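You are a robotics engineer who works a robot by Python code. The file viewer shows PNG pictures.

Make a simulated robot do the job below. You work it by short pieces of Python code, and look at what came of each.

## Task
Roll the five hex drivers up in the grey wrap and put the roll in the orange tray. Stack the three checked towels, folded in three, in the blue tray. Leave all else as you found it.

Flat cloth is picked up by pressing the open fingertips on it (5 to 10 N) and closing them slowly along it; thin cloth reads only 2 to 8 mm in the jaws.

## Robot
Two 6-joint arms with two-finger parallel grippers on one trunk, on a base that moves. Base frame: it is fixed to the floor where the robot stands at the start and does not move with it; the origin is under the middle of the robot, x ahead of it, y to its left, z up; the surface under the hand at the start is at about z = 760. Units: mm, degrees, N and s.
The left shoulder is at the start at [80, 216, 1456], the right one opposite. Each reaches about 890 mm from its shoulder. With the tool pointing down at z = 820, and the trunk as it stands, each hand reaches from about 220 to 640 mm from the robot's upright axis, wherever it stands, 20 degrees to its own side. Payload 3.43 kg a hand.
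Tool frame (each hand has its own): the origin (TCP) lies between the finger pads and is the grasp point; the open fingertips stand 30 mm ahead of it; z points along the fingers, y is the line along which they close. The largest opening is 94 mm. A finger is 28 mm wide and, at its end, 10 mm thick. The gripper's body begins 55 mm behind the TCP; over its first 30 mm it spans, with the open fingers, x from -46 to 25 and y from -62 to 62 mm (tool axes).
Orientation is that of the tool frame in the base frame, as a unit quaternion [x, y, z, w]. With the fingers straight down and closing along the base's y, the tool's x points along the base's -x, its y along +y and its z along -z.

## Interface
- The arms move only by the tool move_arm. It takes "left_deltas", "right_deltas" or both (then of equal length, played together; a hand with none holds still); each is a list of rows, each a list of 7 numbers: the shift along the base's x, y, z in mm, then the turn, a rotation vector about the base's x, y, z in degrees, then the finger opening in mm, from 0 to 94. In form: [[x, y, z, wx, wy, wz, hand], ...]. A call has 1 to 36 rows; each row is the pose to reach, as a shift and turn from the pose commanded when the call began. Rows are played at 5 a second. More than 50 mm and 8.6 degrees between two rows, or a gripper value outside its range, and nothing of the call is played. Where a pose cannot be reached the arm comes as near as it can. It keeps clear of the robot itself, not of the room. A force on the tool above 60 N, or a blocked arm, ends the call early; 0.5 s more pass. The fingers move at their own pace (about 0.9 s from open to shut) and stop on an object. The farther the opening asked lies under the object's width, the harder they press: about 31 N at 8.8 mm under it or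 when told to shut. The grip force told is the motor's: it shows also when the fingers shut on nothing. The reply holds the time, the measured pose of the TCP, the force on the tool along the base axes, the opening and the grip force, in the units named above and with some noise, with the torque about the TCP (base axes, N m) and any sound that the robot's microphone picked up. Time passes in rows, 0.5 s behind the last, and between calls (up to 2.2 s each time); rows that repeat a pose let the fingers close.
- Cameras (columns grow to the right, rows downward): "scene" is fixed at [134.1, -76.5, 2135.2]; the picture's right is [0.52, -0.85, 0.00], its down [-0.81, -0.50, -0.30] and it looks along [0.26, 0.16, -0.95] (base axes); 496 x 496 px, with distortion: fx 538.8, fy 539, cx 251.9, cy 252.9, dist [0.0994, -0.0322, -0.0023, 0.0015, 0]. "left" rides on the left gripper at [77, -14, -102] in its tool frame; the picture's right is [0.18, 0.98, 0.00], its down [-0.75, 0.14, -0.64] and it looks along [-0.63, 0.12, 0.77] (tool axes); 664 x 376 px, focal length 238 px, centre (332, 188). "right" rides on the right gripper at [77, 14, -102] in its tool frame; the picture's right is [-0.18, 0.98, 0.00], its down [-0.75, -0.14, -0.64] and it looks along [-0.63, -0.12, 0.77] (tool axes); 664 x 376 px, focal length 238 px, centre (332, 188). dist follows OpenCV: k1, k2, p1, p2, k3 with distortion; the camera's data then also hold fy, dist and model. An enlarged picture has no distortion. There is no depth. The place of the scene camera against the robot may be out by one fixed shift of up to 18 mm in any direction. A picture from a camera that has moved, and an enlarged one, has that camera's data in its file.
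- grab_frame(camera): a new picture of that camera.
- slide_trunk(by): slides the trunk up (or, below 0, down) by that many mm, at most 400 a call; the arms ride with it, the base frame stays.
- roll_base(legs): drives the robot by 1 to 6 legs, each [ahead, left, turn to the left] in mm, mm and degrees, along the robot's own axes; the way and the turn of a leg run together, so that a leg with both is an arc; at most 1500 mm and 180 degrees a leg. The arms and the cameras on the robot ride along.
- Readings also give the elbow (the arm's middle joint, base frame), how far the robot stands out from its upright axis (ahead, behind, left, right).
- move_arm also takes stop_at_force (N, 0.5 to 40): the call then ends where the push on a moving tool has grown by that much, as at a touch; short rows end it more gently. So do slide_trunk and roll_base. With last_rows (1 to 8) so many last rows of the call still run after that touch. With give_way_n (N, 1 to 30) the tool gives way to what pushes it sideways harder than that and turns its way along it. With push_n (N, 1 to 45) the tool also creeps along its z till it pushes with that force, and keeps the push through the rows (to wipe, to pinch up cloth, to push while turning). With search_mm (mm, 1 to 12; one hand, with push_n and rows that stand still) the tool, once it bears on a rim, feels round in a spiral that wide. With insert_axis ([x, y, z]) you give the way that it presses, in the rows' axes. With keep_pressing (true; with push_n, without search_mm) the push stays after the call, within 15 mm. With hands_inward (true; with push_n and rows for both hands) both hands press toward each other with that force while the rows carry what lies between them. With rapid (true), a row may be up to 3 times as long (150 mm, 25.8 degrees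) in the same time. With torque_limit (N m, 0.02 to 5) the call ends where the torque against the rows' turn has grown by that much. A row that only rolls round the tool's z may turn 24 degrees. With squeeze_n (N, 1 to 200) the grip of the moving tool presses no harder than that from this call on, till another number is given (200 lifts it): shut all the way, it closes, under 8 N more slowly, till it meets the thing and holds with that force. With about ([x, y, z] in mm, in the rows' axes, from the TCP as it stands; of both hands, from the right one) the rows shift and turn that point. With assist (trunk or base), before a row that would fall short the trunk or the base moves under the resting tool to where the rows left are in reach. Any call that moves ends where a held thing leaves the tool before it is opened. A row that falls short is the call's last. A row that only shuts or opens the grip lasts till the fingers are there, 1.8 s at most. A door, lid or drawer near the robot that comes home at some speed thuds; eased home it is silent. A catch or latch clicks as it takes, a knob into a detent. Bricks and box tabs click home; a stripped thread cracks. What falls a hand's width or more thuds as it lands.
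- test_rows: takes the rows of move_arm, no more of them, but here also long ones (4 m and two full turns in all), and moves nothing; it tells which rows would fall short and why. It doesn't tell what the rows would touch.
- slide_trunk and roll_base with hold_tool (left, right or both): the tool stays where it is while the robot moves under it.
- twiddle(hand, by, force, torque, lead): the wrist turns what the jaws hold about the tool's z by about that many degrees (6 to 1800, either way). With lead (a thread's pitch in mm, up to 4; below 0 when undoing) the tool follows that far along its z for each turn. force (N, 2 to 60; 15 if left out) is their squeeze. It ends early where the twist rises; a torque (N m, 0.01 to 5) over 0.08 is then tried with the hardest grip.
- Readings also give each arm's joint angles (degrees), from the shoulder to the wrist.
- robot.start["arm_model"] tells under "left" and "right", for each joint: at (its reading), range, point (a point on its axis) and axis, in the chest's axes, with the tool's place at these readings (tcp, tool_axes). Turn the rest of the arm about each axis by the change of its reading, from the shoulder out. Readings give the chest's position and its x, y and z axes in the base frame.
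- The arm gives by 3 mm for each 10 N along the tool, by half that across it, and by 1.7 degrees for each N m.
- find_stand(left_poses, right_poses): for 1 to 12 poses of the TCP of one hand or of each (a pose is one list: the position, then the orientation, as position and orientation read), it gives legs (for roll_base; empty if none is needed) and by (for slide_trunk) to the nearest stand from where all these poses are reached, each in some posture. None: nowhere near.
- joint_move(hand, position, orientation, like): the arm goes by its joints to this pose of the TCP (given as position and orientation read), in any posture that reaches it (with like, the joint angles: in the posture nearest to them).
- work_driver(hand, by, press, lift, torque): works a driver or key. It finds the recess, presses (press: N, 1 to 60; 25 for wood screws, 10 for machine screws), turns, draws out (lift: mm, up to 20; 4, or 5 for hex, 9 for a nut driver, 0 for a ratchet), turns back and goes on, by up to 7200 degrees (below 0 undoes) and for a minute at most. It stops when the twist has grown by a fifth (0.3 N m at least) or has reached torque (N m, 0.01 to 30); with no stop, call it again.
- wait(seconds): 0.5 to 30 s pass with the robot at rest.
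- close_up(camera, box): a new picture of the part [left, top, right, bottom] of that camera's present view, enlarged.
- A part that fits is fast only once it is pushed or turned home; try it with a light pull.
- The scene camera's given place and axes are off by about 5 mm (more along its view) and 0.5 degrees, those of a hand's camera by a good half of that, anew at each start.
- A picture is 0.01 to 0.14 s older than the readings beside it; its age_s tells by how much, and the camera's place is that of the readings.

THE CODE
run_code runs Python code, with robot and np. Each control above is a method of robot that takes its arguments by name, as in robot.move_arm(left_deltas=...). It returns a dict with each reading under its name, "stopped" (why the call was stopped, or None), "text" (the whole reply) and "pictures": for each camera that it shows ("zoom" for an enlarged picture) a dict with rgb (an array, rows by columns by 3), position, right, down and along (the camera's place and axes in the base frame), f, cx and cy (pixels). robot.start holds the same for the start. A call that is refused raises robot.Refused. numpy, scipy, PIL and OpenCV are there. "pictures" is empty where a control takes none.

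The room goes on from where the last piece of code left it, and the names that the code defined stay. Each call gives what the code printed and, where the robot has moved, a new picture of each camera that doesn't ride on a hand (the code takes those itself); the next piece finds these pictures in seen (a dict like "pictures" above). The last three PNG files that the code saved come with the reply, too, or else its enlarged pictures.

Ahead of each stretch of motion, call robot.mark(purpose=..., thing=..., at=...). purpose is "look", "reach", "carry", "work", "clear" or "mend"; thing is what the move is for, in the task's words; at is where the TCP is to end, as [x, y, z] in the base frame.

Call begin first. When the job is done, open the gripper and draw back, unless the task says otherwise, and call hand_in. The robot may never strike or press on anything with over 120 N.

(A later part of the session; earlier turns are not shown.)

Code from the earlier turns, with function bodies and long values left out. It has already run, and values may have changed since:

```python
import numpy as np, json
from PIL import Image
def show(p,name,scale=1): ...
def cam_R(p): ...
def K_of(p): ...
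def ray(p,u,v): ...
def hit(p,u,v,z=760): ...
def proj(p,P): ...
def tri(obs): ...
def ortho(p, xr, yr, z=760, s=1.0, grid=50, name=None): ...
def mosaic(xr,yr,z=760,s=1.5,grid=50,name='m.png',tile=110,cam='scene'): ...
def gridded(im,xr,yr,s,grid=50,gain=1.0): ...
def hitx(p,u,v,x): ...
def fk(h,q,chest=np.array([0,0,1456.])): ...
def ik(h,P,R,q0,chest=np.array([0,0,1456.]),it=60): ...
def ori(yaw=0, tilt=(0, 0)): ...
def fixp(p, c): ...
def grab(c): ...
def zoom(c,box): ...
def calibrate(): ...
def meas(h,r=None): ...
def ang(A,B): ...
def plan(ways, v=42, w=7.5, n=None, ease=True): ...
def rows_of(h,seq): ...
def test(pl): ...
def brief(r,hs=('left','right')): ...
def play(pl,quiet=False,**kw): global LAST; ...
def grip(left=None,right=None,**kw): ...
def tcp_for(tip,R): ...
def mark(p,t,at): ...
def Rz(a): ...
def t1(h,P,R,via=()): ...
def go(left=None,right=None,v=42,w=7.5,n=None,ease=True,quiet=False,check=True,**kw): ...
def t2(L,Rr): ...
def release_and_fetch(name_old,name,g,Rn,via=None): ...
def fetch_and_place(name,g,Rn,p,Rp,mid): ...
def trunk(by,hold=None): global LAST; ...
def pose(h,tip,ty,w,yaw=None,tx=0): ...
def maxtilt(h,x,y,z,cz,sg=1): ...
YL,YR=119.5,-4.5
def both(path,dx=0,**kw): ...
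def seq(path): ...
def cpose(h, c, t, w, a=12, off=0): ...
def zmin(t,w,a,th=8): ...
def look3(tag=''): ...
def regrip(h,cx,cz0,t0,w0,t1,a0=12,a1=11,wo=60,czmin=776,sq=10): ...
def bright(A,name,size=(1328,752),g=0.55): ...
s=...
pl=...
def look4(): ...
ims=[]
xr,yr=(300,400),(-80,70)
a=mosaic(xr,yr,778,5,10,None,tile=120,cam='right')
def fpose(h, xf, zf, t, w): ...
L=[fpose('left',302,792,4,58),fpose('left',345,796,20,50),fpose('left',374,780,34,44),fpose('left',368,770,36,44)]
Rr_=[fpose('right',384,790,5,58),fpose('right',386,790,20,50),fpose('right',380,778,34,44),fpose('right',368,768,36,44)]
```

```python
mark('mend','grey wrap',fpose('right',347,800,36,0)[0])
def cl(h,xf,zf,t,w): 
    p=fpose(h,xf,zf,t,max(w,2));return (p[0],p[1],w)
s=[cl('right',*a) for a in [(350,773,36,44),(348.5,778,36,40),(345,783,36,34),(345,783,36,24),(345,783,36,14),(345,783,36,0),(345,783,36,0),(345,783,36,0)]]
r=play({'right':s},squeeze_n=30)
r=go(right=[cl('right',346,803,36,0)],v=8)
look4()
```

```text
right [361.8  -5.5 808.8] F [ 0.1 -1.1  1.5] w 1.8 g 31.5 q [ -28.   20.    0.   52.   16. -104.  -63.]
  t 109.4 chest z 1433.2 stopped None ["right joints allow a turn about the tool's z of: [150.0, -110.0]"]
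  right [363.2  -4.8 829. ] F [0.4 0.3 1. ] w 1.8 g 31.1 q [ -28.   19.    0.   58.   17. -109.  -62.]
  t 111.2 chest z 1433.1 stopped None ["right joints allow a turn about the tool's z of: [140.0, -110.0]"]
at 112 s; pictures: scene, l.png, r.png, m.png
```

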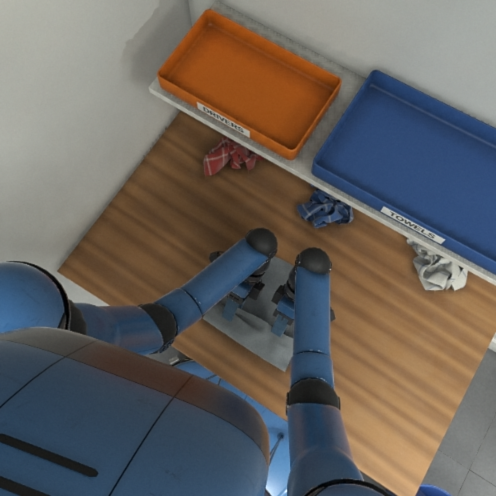

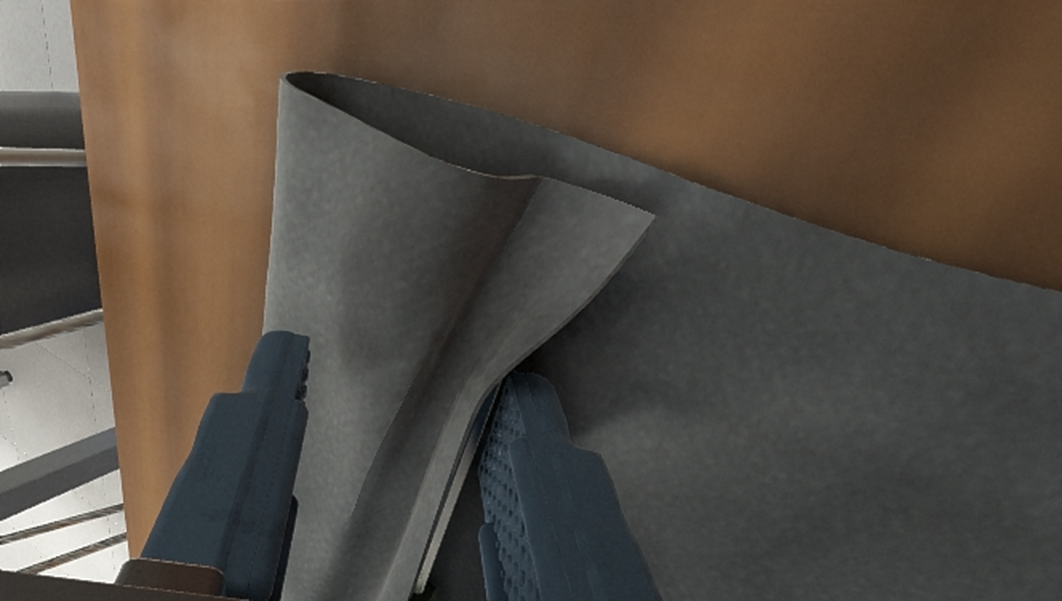

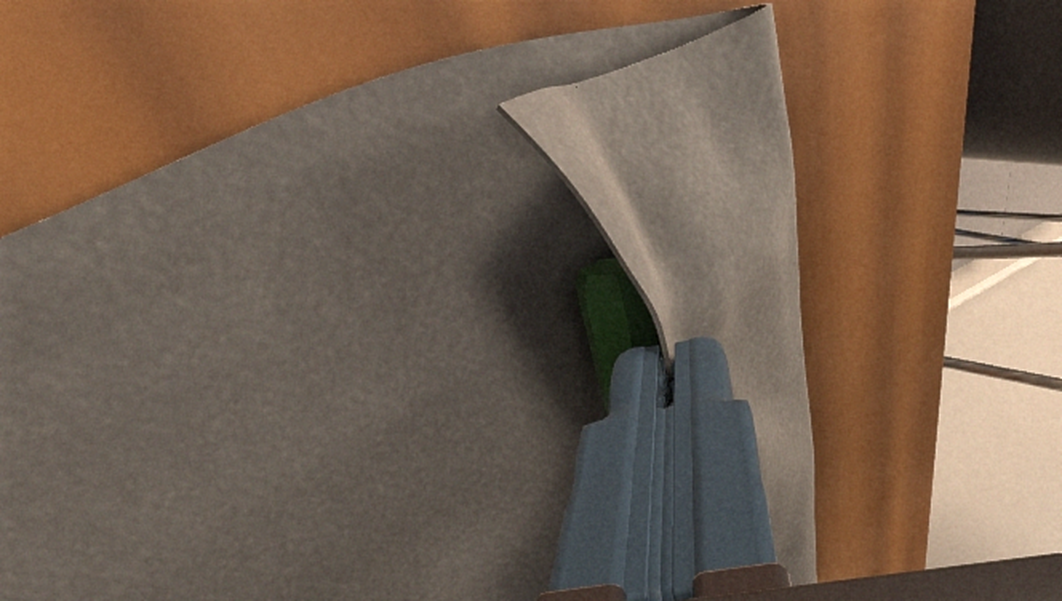

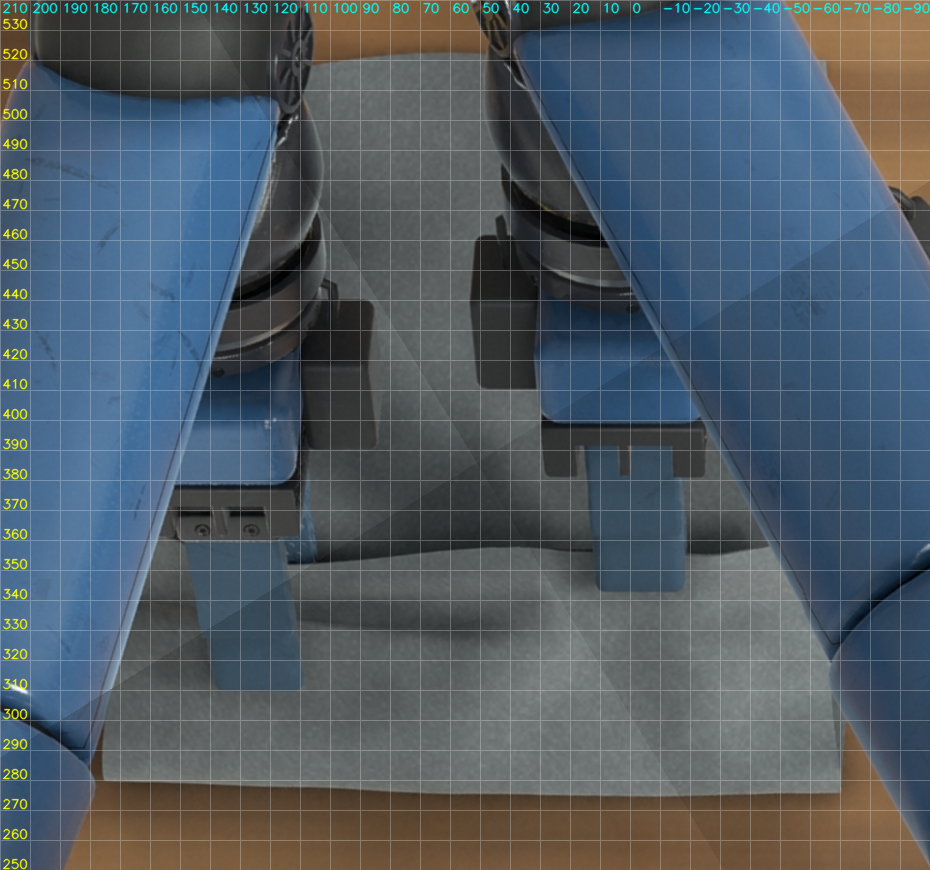

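```python
xr,yr=(320,380),(70,180)
ims=[]
for z in (772,779,786):
    a=mosaic(xr,yr,z,6,10,None,tile=90,cam='left');b=mosaic(xr,yr,z,6,10,None,tile=60)
    ims.append(np.hstack([gridded(a,xr,yr,6,10,1.5),gridded(b,xr,yr,6,10,1.3)]))
Image.fromarray(np.vstack(ims)).save('m.png')
```

```text
at 112 s; pictures: m.png
```

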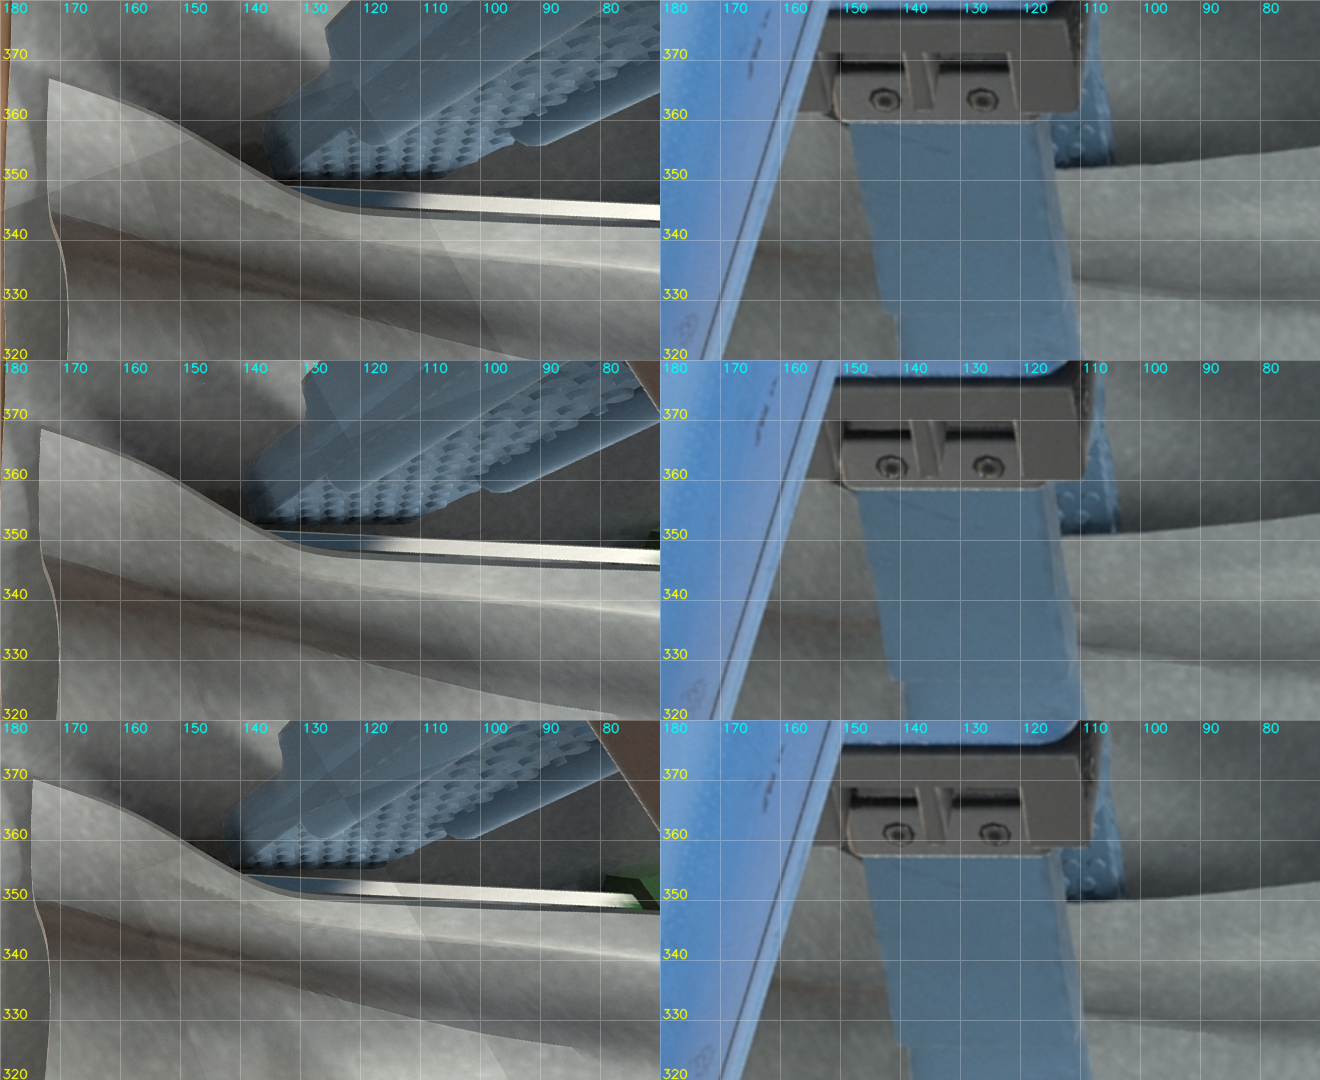

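```python
mark('mend','grey wrap',fpose('left',361,785,36,2)[0])
s=[cl('left',*a) for a in [(350,774.5,36,44),(346.5,777,36,40),(343.5,778.5,36,34),(343.5,778.5,36,24),(343.5,778.5,36,14),(343.5,778.5,36,0),(343.5,778.5,36,0),(343.5,778.5,36,0)]]
r=play({'left':s},squeeze_n=30)
assert r['left_width']>0.8
r=go(left=[cl('left',352,786,36,0),cl('left',362,786,38,0)],right=[cl('right',353,796,36,0),cl('right',359,786,38,0)],v=6)
look4()
```

```text
left [361.  119.6 803.3] F [-1.  -0.3 -0.2] w 1.8 g 31.4 q [ -13.   13.    0.   62.    8. -110.  -76.]
  t 113.6 chest z 1433.1 stopped None ["left joints allow a turn about the tool's z of: [90.0, -240.0]"]
  left [379.9 119.5 810. ] F [-0.3  0.3 -0.2] w 1.8 g 30.8 q [ -13.   17.    0.   56.    8. -110.  -77.]
  right [377.   -4.9 811.4] F [ 0.9 -0.1  1.2] w 1.8 g 30.8 q [ -26.   25.    0.   44.   16. -103.  -64.]
  t 115.0 chest z 1433.1 stopped None ["left joints allow a turn about the tool's z of: [90.0, -250.0]", "right joints allow a turn about the tool's z of: [230.0, -100.0]"]
at 115 s; pictures: scene, l.png, r.png, m.png
```

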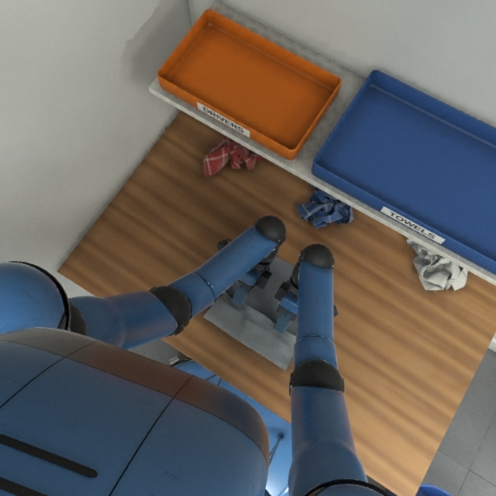

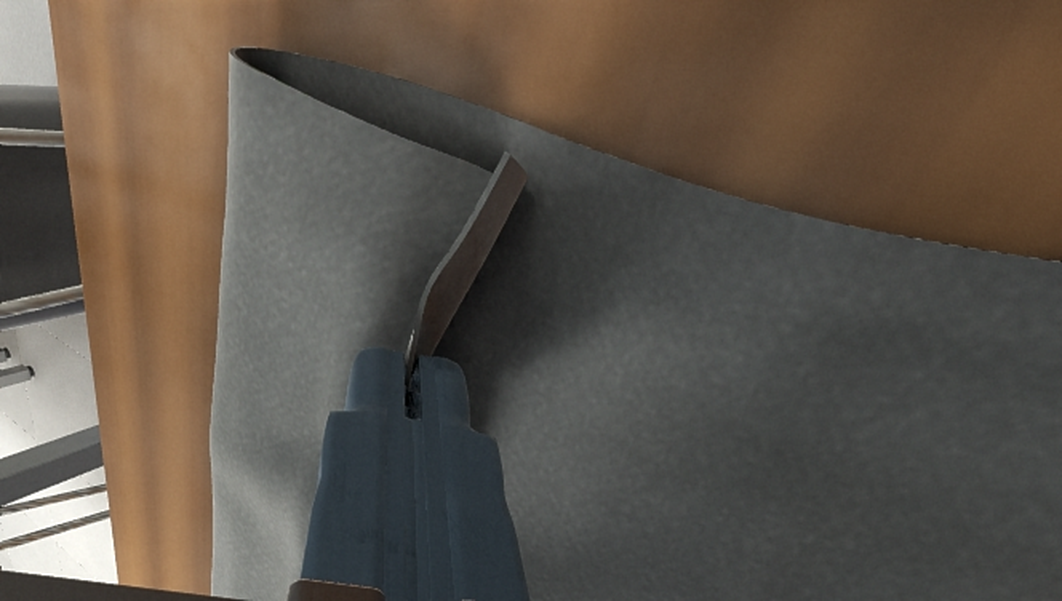

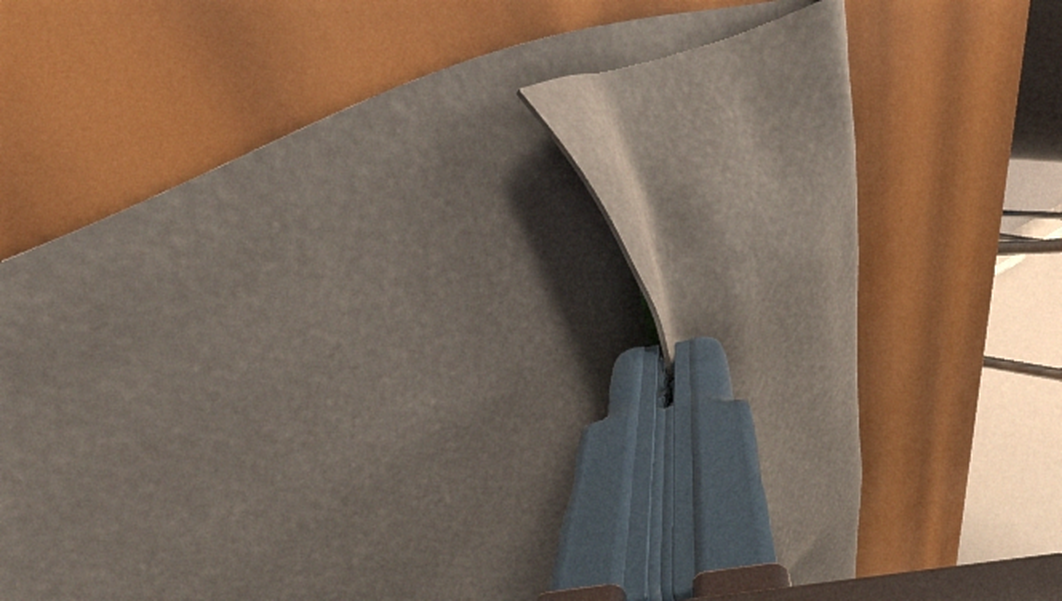

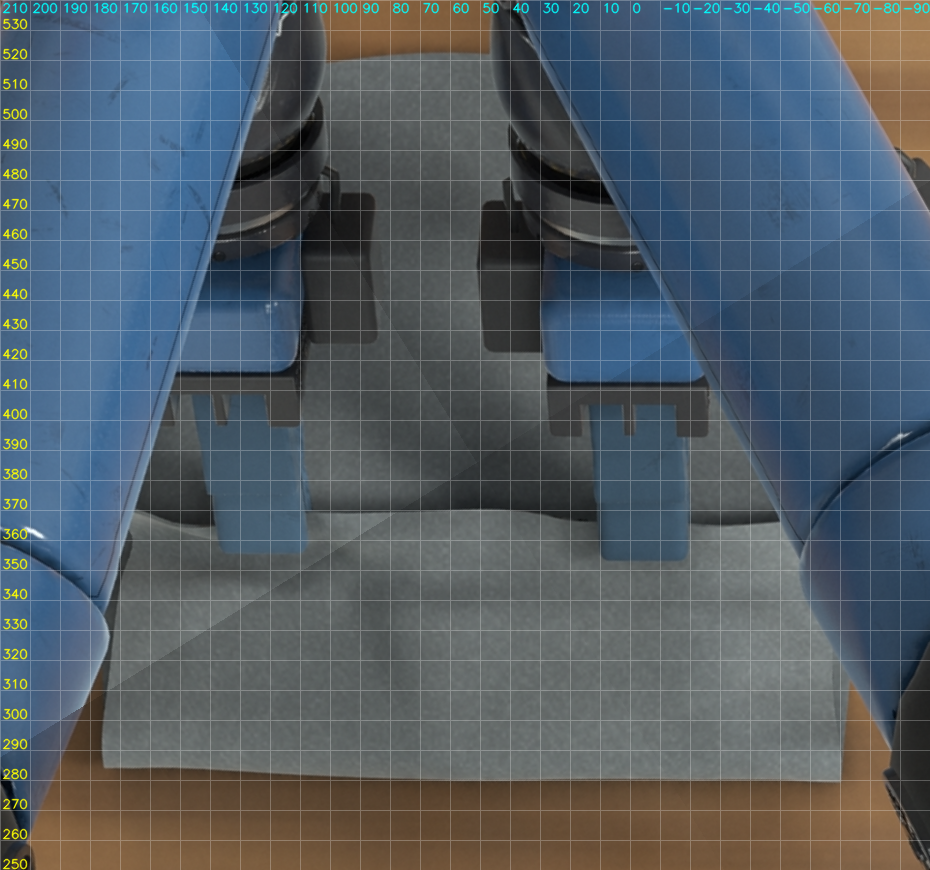

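```python
mark('work','grey wrap',fpose('left',350,796,15,55)[0])
def two(path,dx=1.5):
    return {'left':[fpose('left',x+dx,z,t,w) for x,z,t,w in path],'right':[fpose('right',x-dx,z,t,w) for x,z,t,w in path]}
pl=two([(367,780,38,14),(368,779,38,14),(373,777,37,14),(380,776,35,14),(388,777,32,16),(392,785,27,24),(388,797,22,36),(374,803,17,48),(358,802,15,55),(348,798,15,55)])
print(test(pl));r=play(pl)
look4()
```

```text
every row is in reach
  left [331.1 119.9 834.3] F [ 1.8  0.5 -0.1] w 55.2 g 0.0 q [ -18.   -6.    0.   96.    4. -104.  -72.]
  right [327.9  -4.6 835.2] F [ 2.1 -0.3  2.3] w 55.2 g 0.3 q [ -35.    2.    0.   88.    9. -102.  -54.]
  t 117.7 chest z 1433.2 stopped None ["left joints allow a turn about the tool's z of: [100.0, -240.0]", "right joints allow a turn about the tool's z of: [220.0, -110.0]"]
at 118 s; pictures: scene, l.png, r.png, m.png
```

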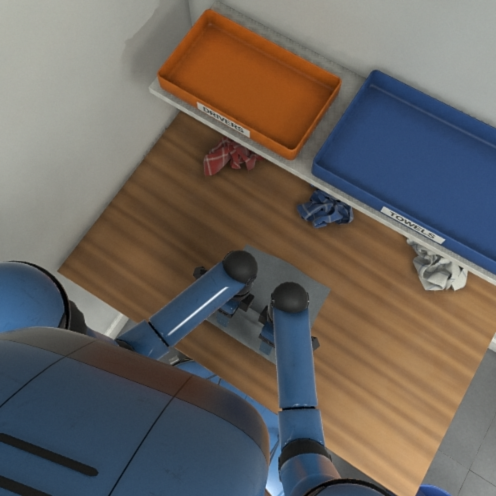

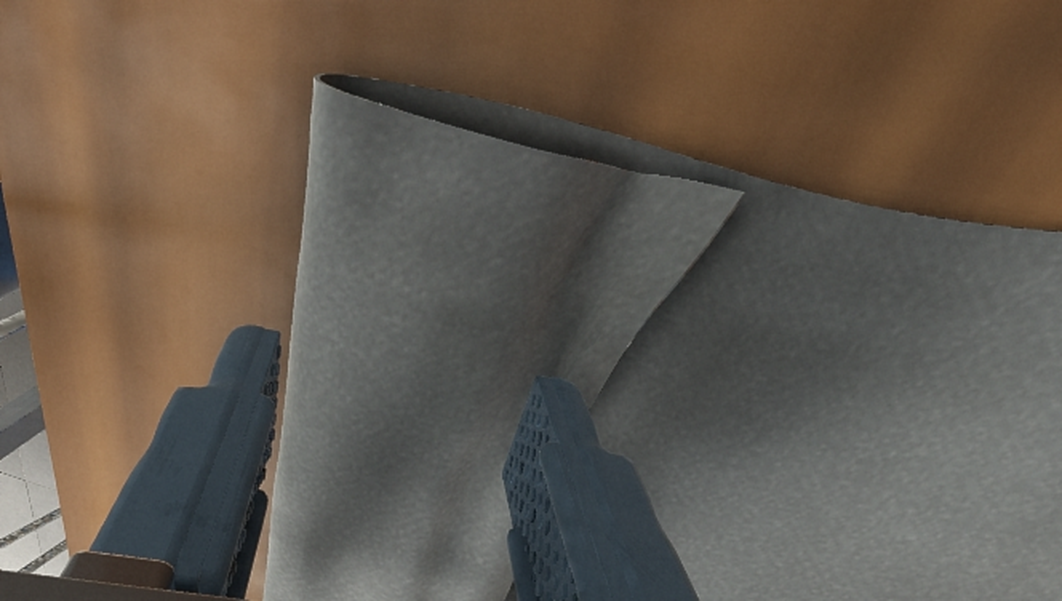

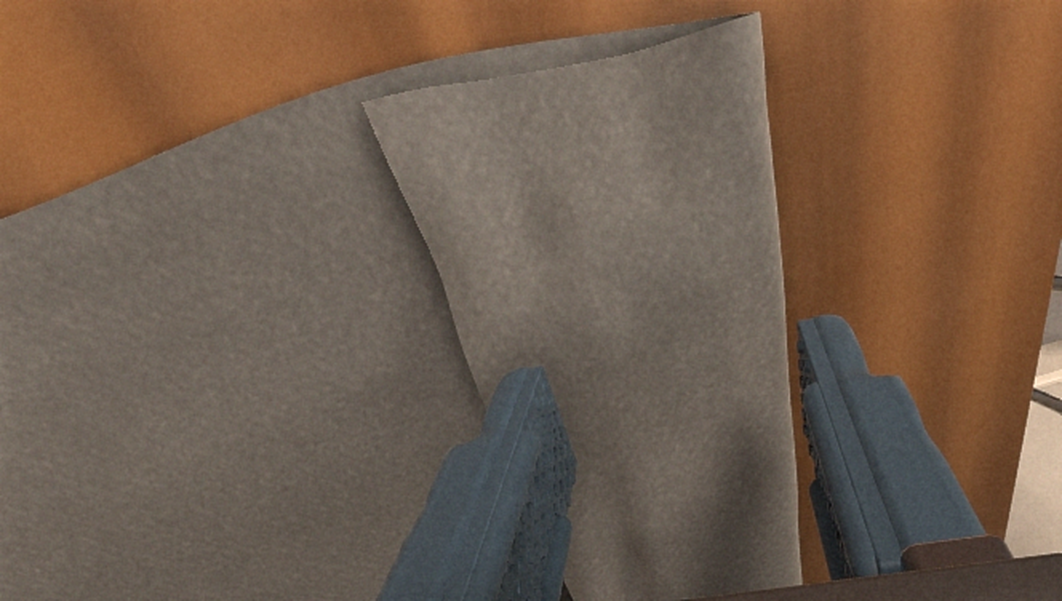

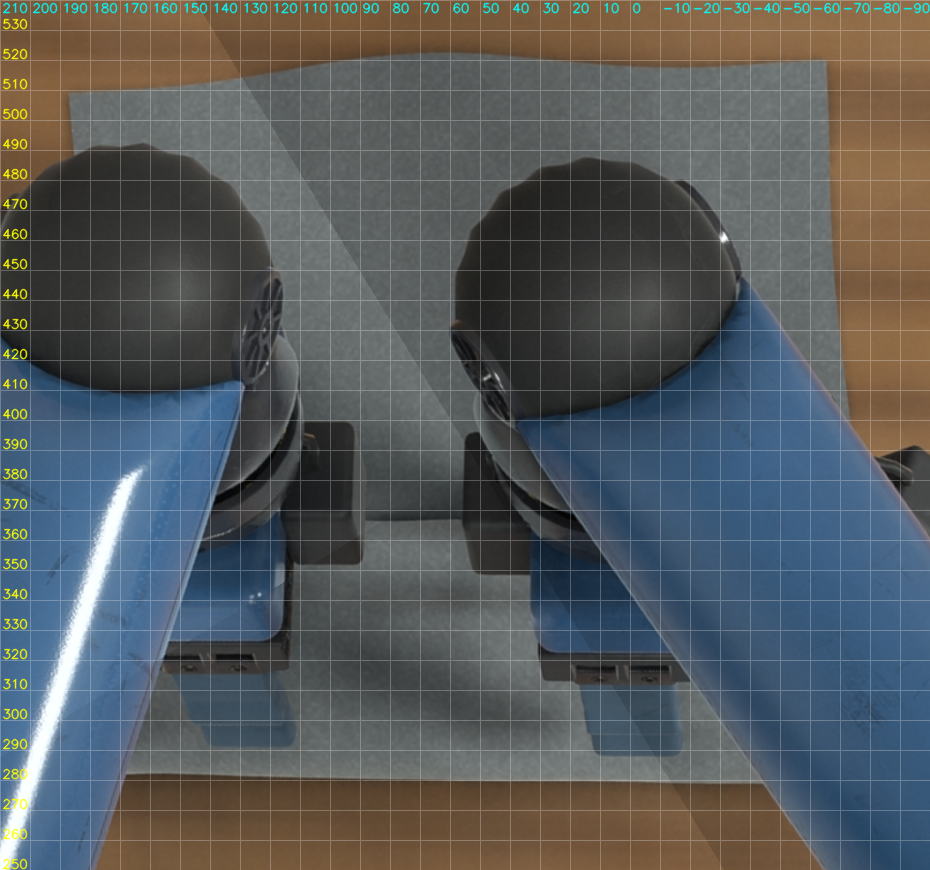

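```python
mark('work','grey wrap',fpose('left',358,767,15,55)[0])
pl=two([(349,791,15,55),(351,784,15,55),(355,779,15,55),(357.5,774,15,55),(358,770,15,55),(357.5,767.3,15,55)],dx=0.3)
print(test(pl));r=play(pl)
look4()
```

```text
every row is in reach
  left [339.9 119.5 803.5] F [ 1.2 -0.1  0.5] w 55.2 g 0.1 q [-17.  -4.   0.  88.   4. -99. -73.]
  right [339.   -5.2 804. ] F [-0.6 -0.6  2.9] w 55.2 g 0.0 q [-34.   4.   0.  79.   8. -96. -56.]
  t 119.2 chest z 1433.2 stopped None ["left joints allow a turn about the tool's z of: [100.0, -240.0]", "right joints allow a turn about the tool's z of: [220.0, -110.0]"]
at 119 s; pictures: scene, l.png, r.png, m.png
```

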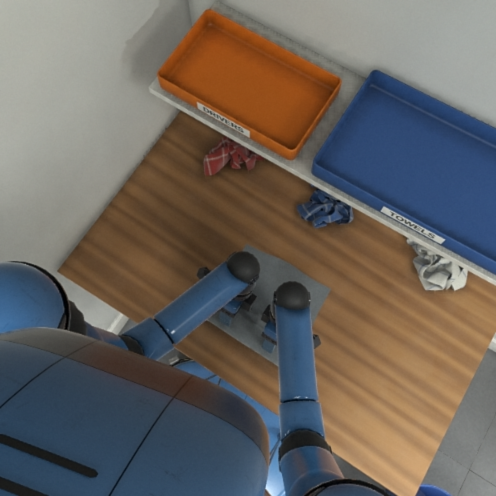

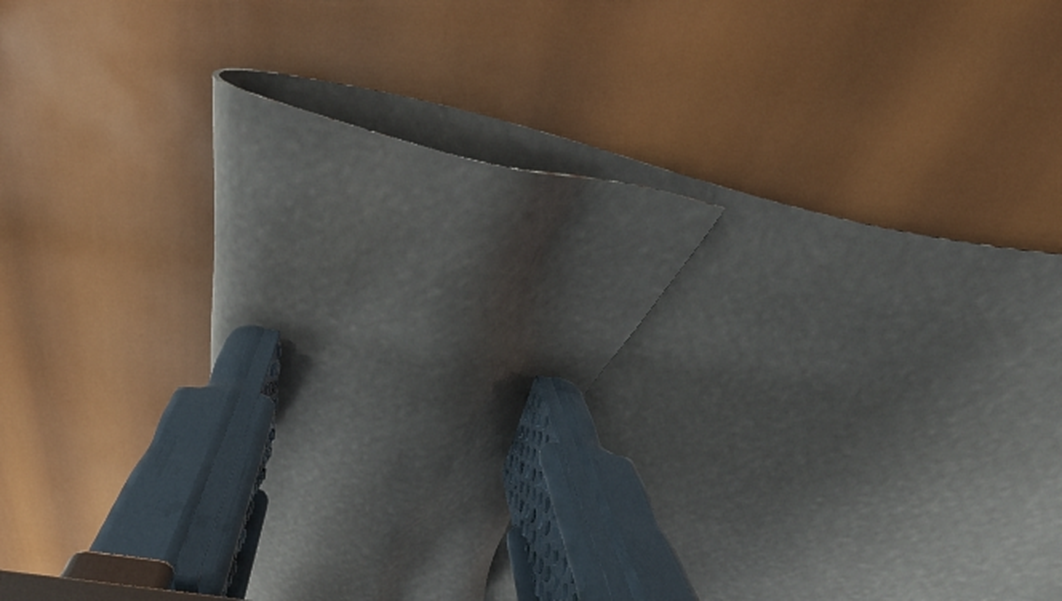

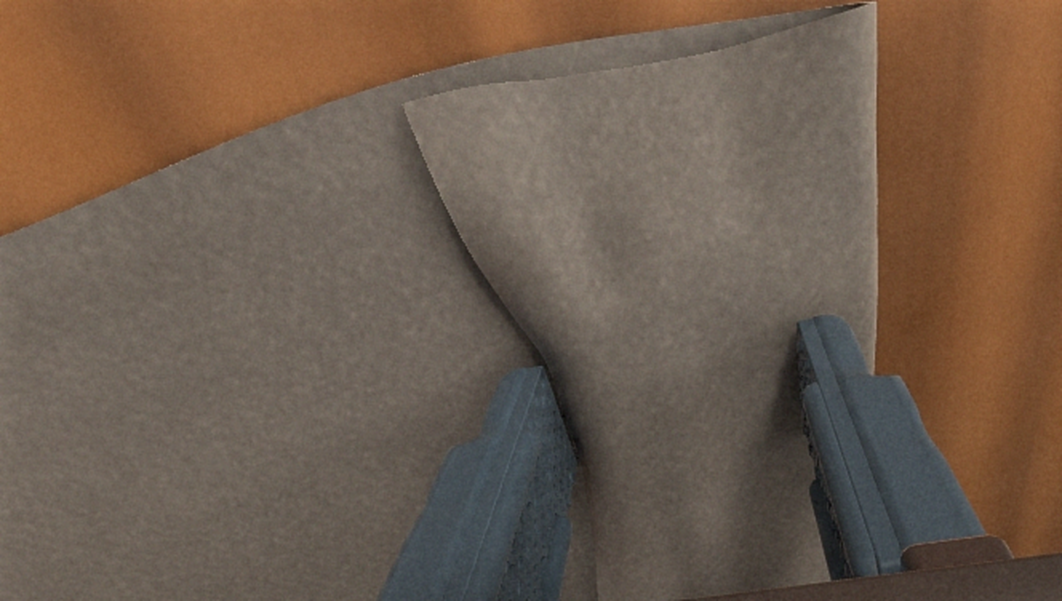

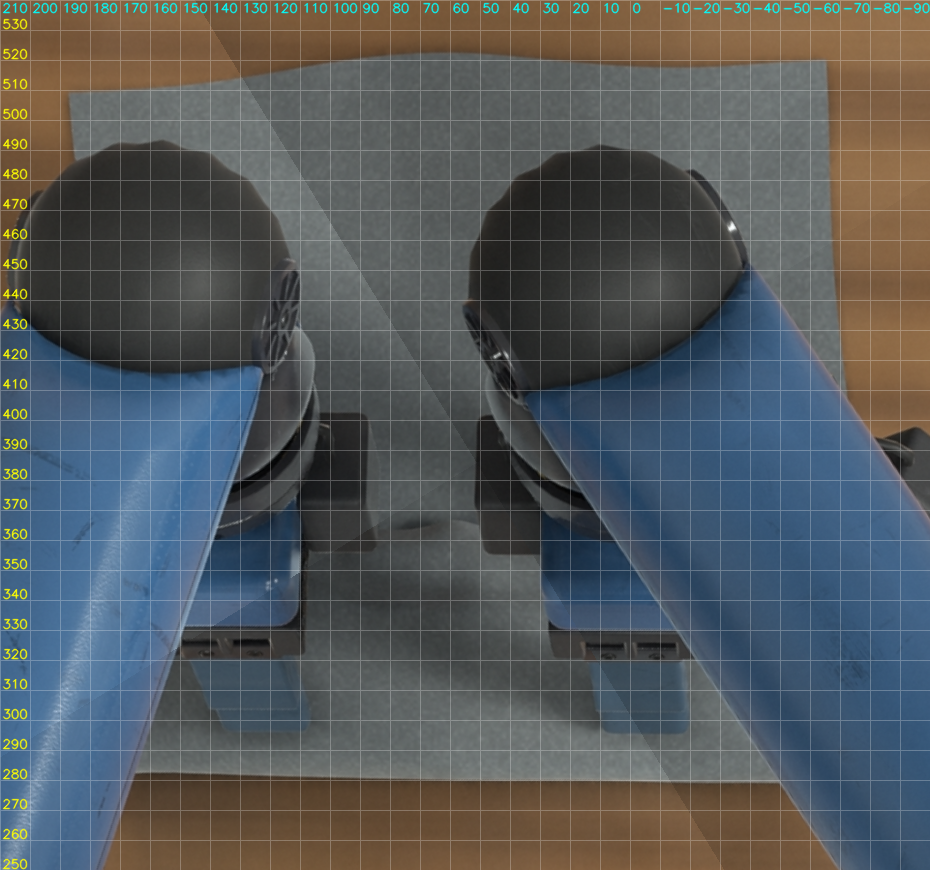

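```python
print(hit(zoom('left',[230,0,530,220]),590/1.6,388/1.6,763))
mark('work','grey wrap',fpose('left',354,762.5,0,75)[0])
s=[fpose('left',*a) for a in [(362,773,13,66),(369,778,9,86),(373,777,4,94),(373,769,0,94),(373,762.3,0,94),(372,762.3,0,93),(368,762.3,0,89),(363,762.3,0,84),(358,762.3,0,79),(354,762.3,0,75)]]
pl={'left':s};print(test(pl));r=play(pl)
look4()
```

```text
[371.7 132.1 763. ]
every row is in reach
  left [316.4 119.7 791.9] F [ 2.2  0.7 -0.7] w 75.0 g 0.1 q [-22. -15.   0.  98.   0. -83. -68.]
  t 121.8 chest z 1433.1 stopped None ["left joints allow a turn about the tool's z of: [100.0, -240.0]"]
at 122 s; pictures: scene, l.png, r.png, m.png
```

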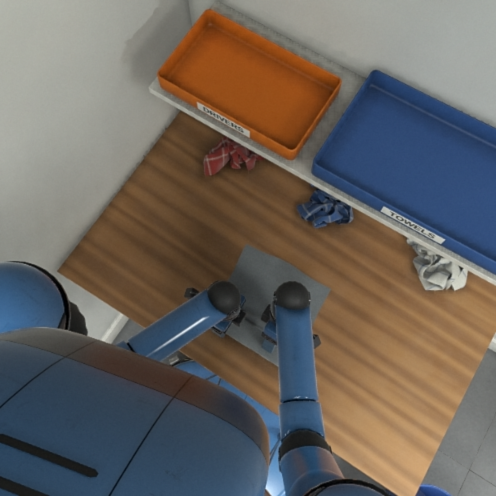

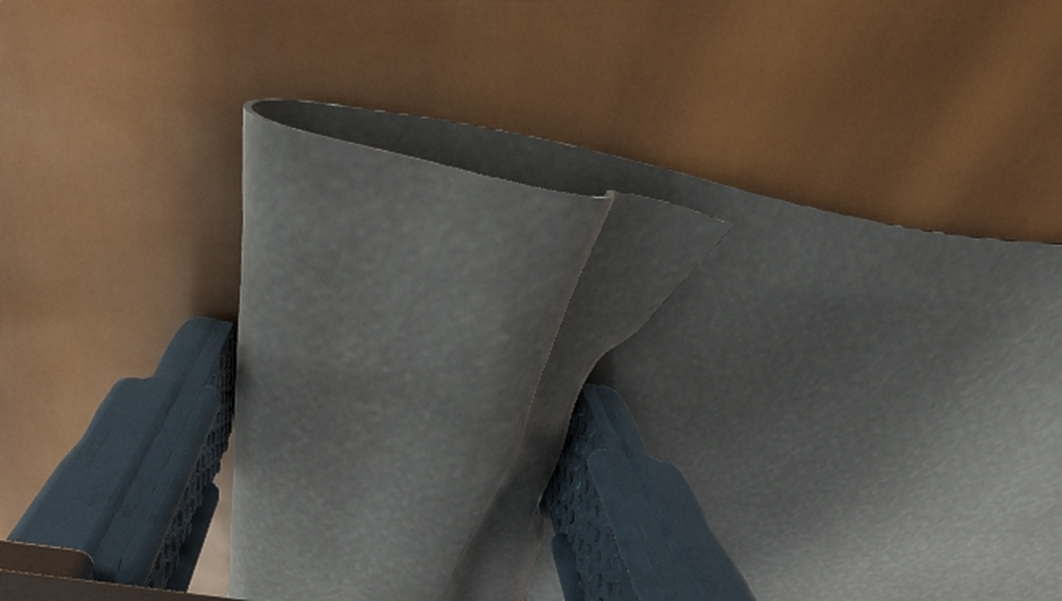

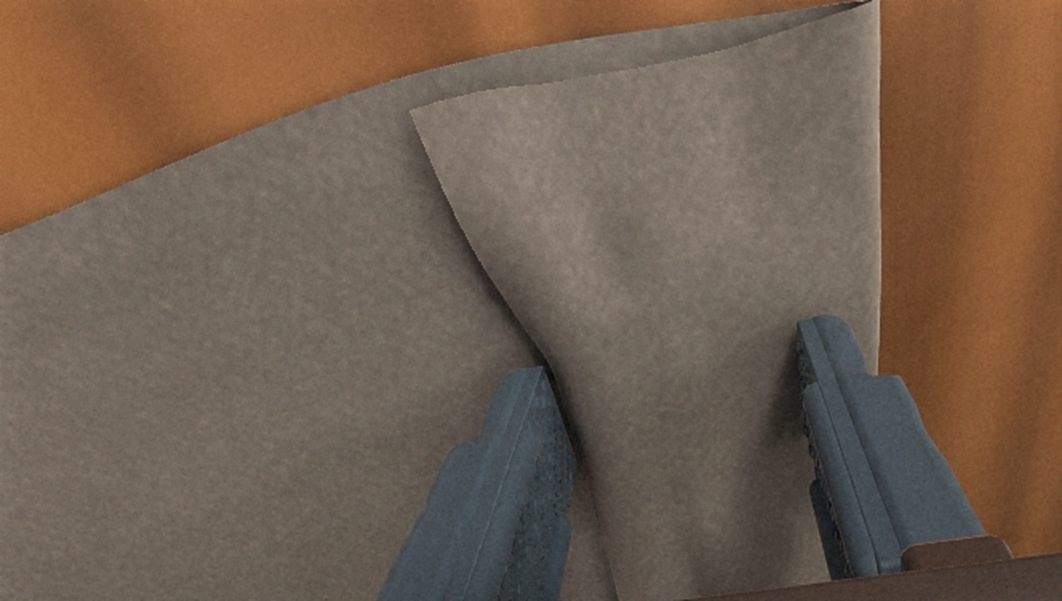

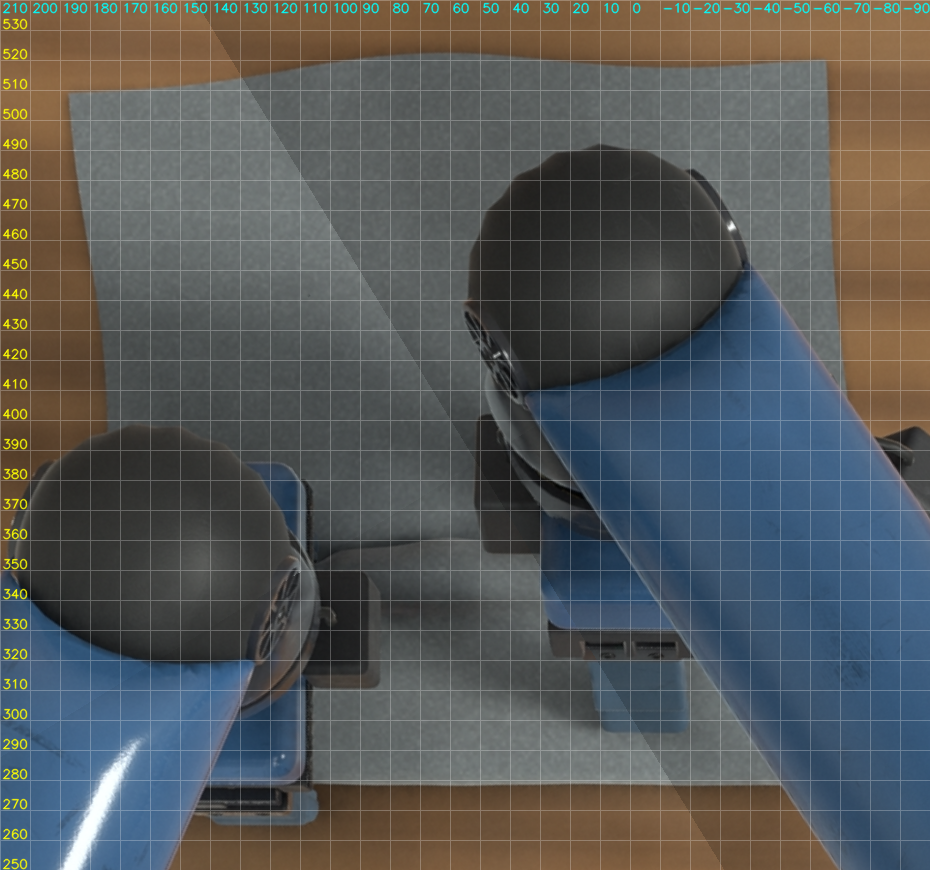

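```python
mark('work','grey wrap with the drivers',fpose('left',382,767,22,33)[0])
s=[fpose('left',*a) for a in [(356,765,3,80),(358,768,8,80),(359,771,13,72),(359,770,15,60),(358.5,768,15,55)]]
play({'left':s},quiet=True)
path=[]
for d in (0,3.6,7.2,10.8,14.4,18,21.6,25):
    xf=358+d;xr_=304.5+2*d;dz=780.2-767
    path.append((xf,767,np.degrees(np.arctan2(dz,xf-xr_)),np.hypot(dz,xf-xr_)))
pl=two(path,dx=0.3);print(test(pl));r=play(pl)
look4()
```

```text
every row is in reach
  left [382.2 119.7 801.1] F [1.  1.7 0.2] w 31.2 g 0.1 q [ -14.    9.    0.   70.    6. -104.  -76.]
  right [381.   -5.3 802.1] F [ 1.5 -1.3  0.8] w 31.2 g 0.0 q [-28.  17.   0.  60.  12. -99. -62.]
  t 125.4 chest z 1433.2 stopped None ["left joints allow a turn about the tool's z of: [90.0, -240.0]", "right joints allow a turn about the tool's z of: [230.0, -110.0]"]
at 125 s; pictures: scene, l.png, r.png, m.png
```

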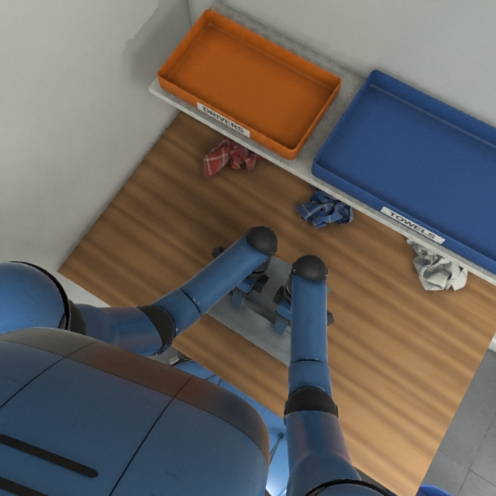

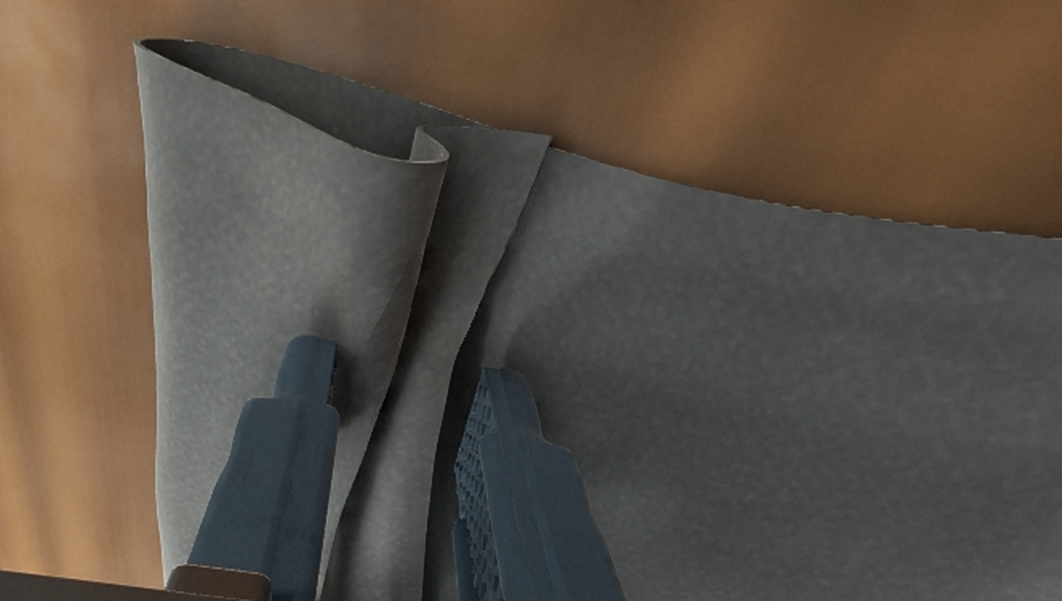

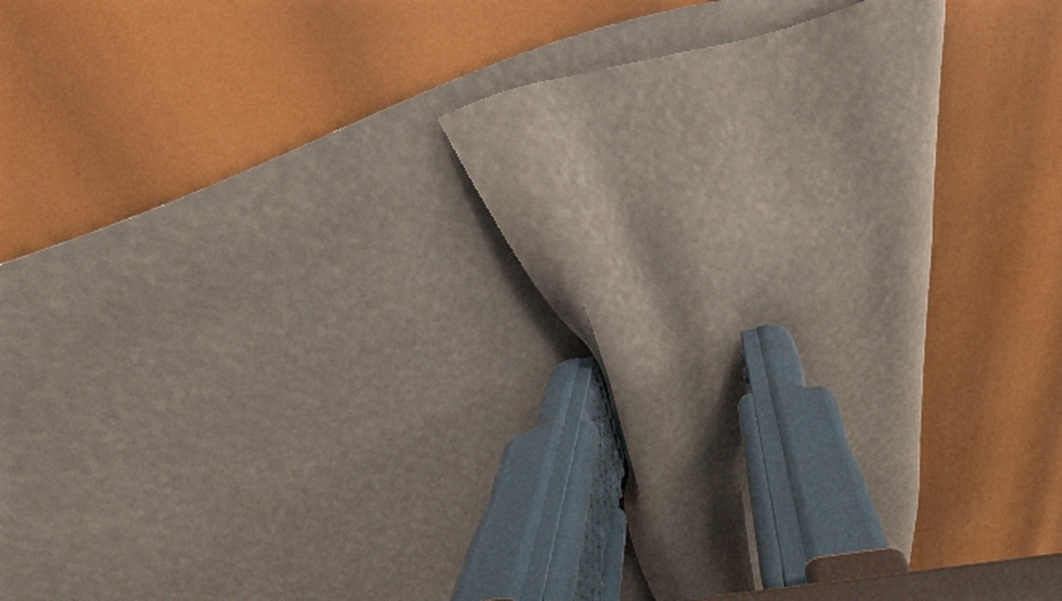

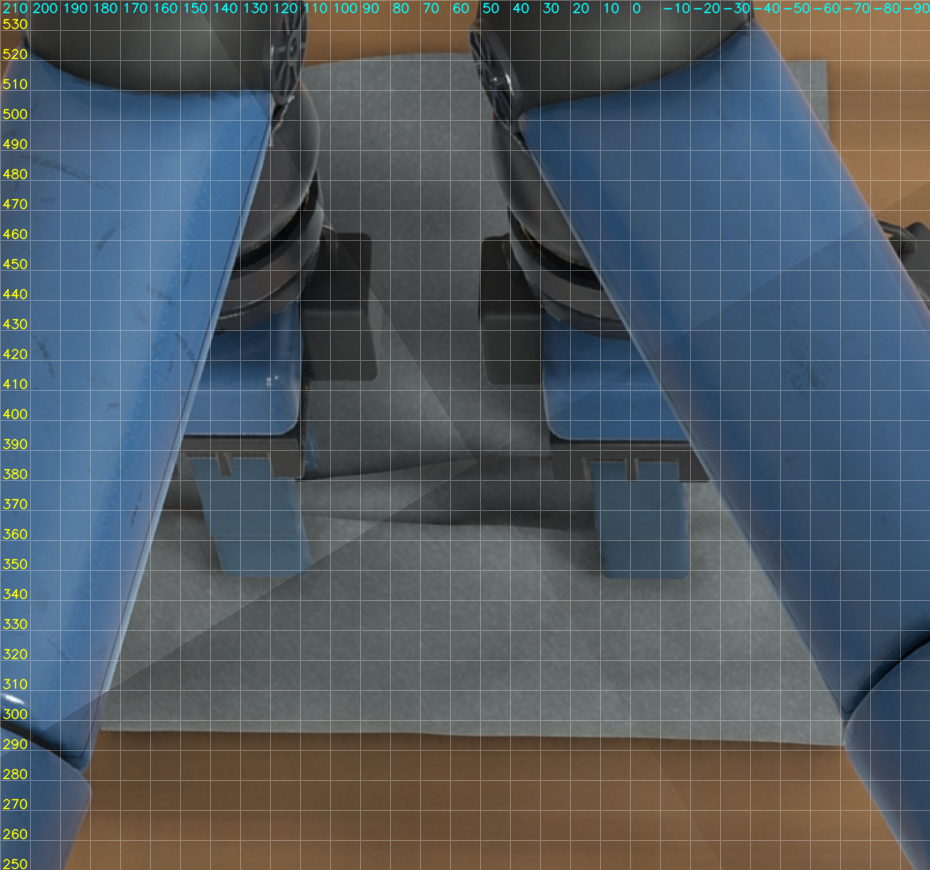

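```python
mark('mend','grey wrap with the drivers',fpose('left',334,767,17,48)[0])
path=[]
for f in np.linspace(0,1,11)[1:]:
    xf=383-49*f;xr_=354.5-66*f;dz=780.6-767
    path.append((xf,767,np.degrees(np.arctan2(dz,xf-xr_)),np.hypot(dz,xf-xr_)))
pl=two(path,dx=0.3);print(test(pl));r=play(pl)
look4()
```

```text
every row is in reach
  left [320.  119.4 802.8] F [ 0.8 -0.2 -0.5] w 46.3 g 0.1 q [ -18.   -6.    0.   90.    5. -100.  -72.]
  right [319.5  -4.9 803.7] F [ 0.6 -0.5  1.4] w 47.3 g 0.4 q [-35.   3.   0.  81.   9. -97. -54.]
  t 127.9 chest z 1433.2 stopped None ["left joints allow a turn about the tool's z of: [100.0, -240.0]", "right joints allow a turn about the tool's z of: [220.0, -110.0]"]
at 128 s; pictures: scene, l.png, r.png, m.png
```

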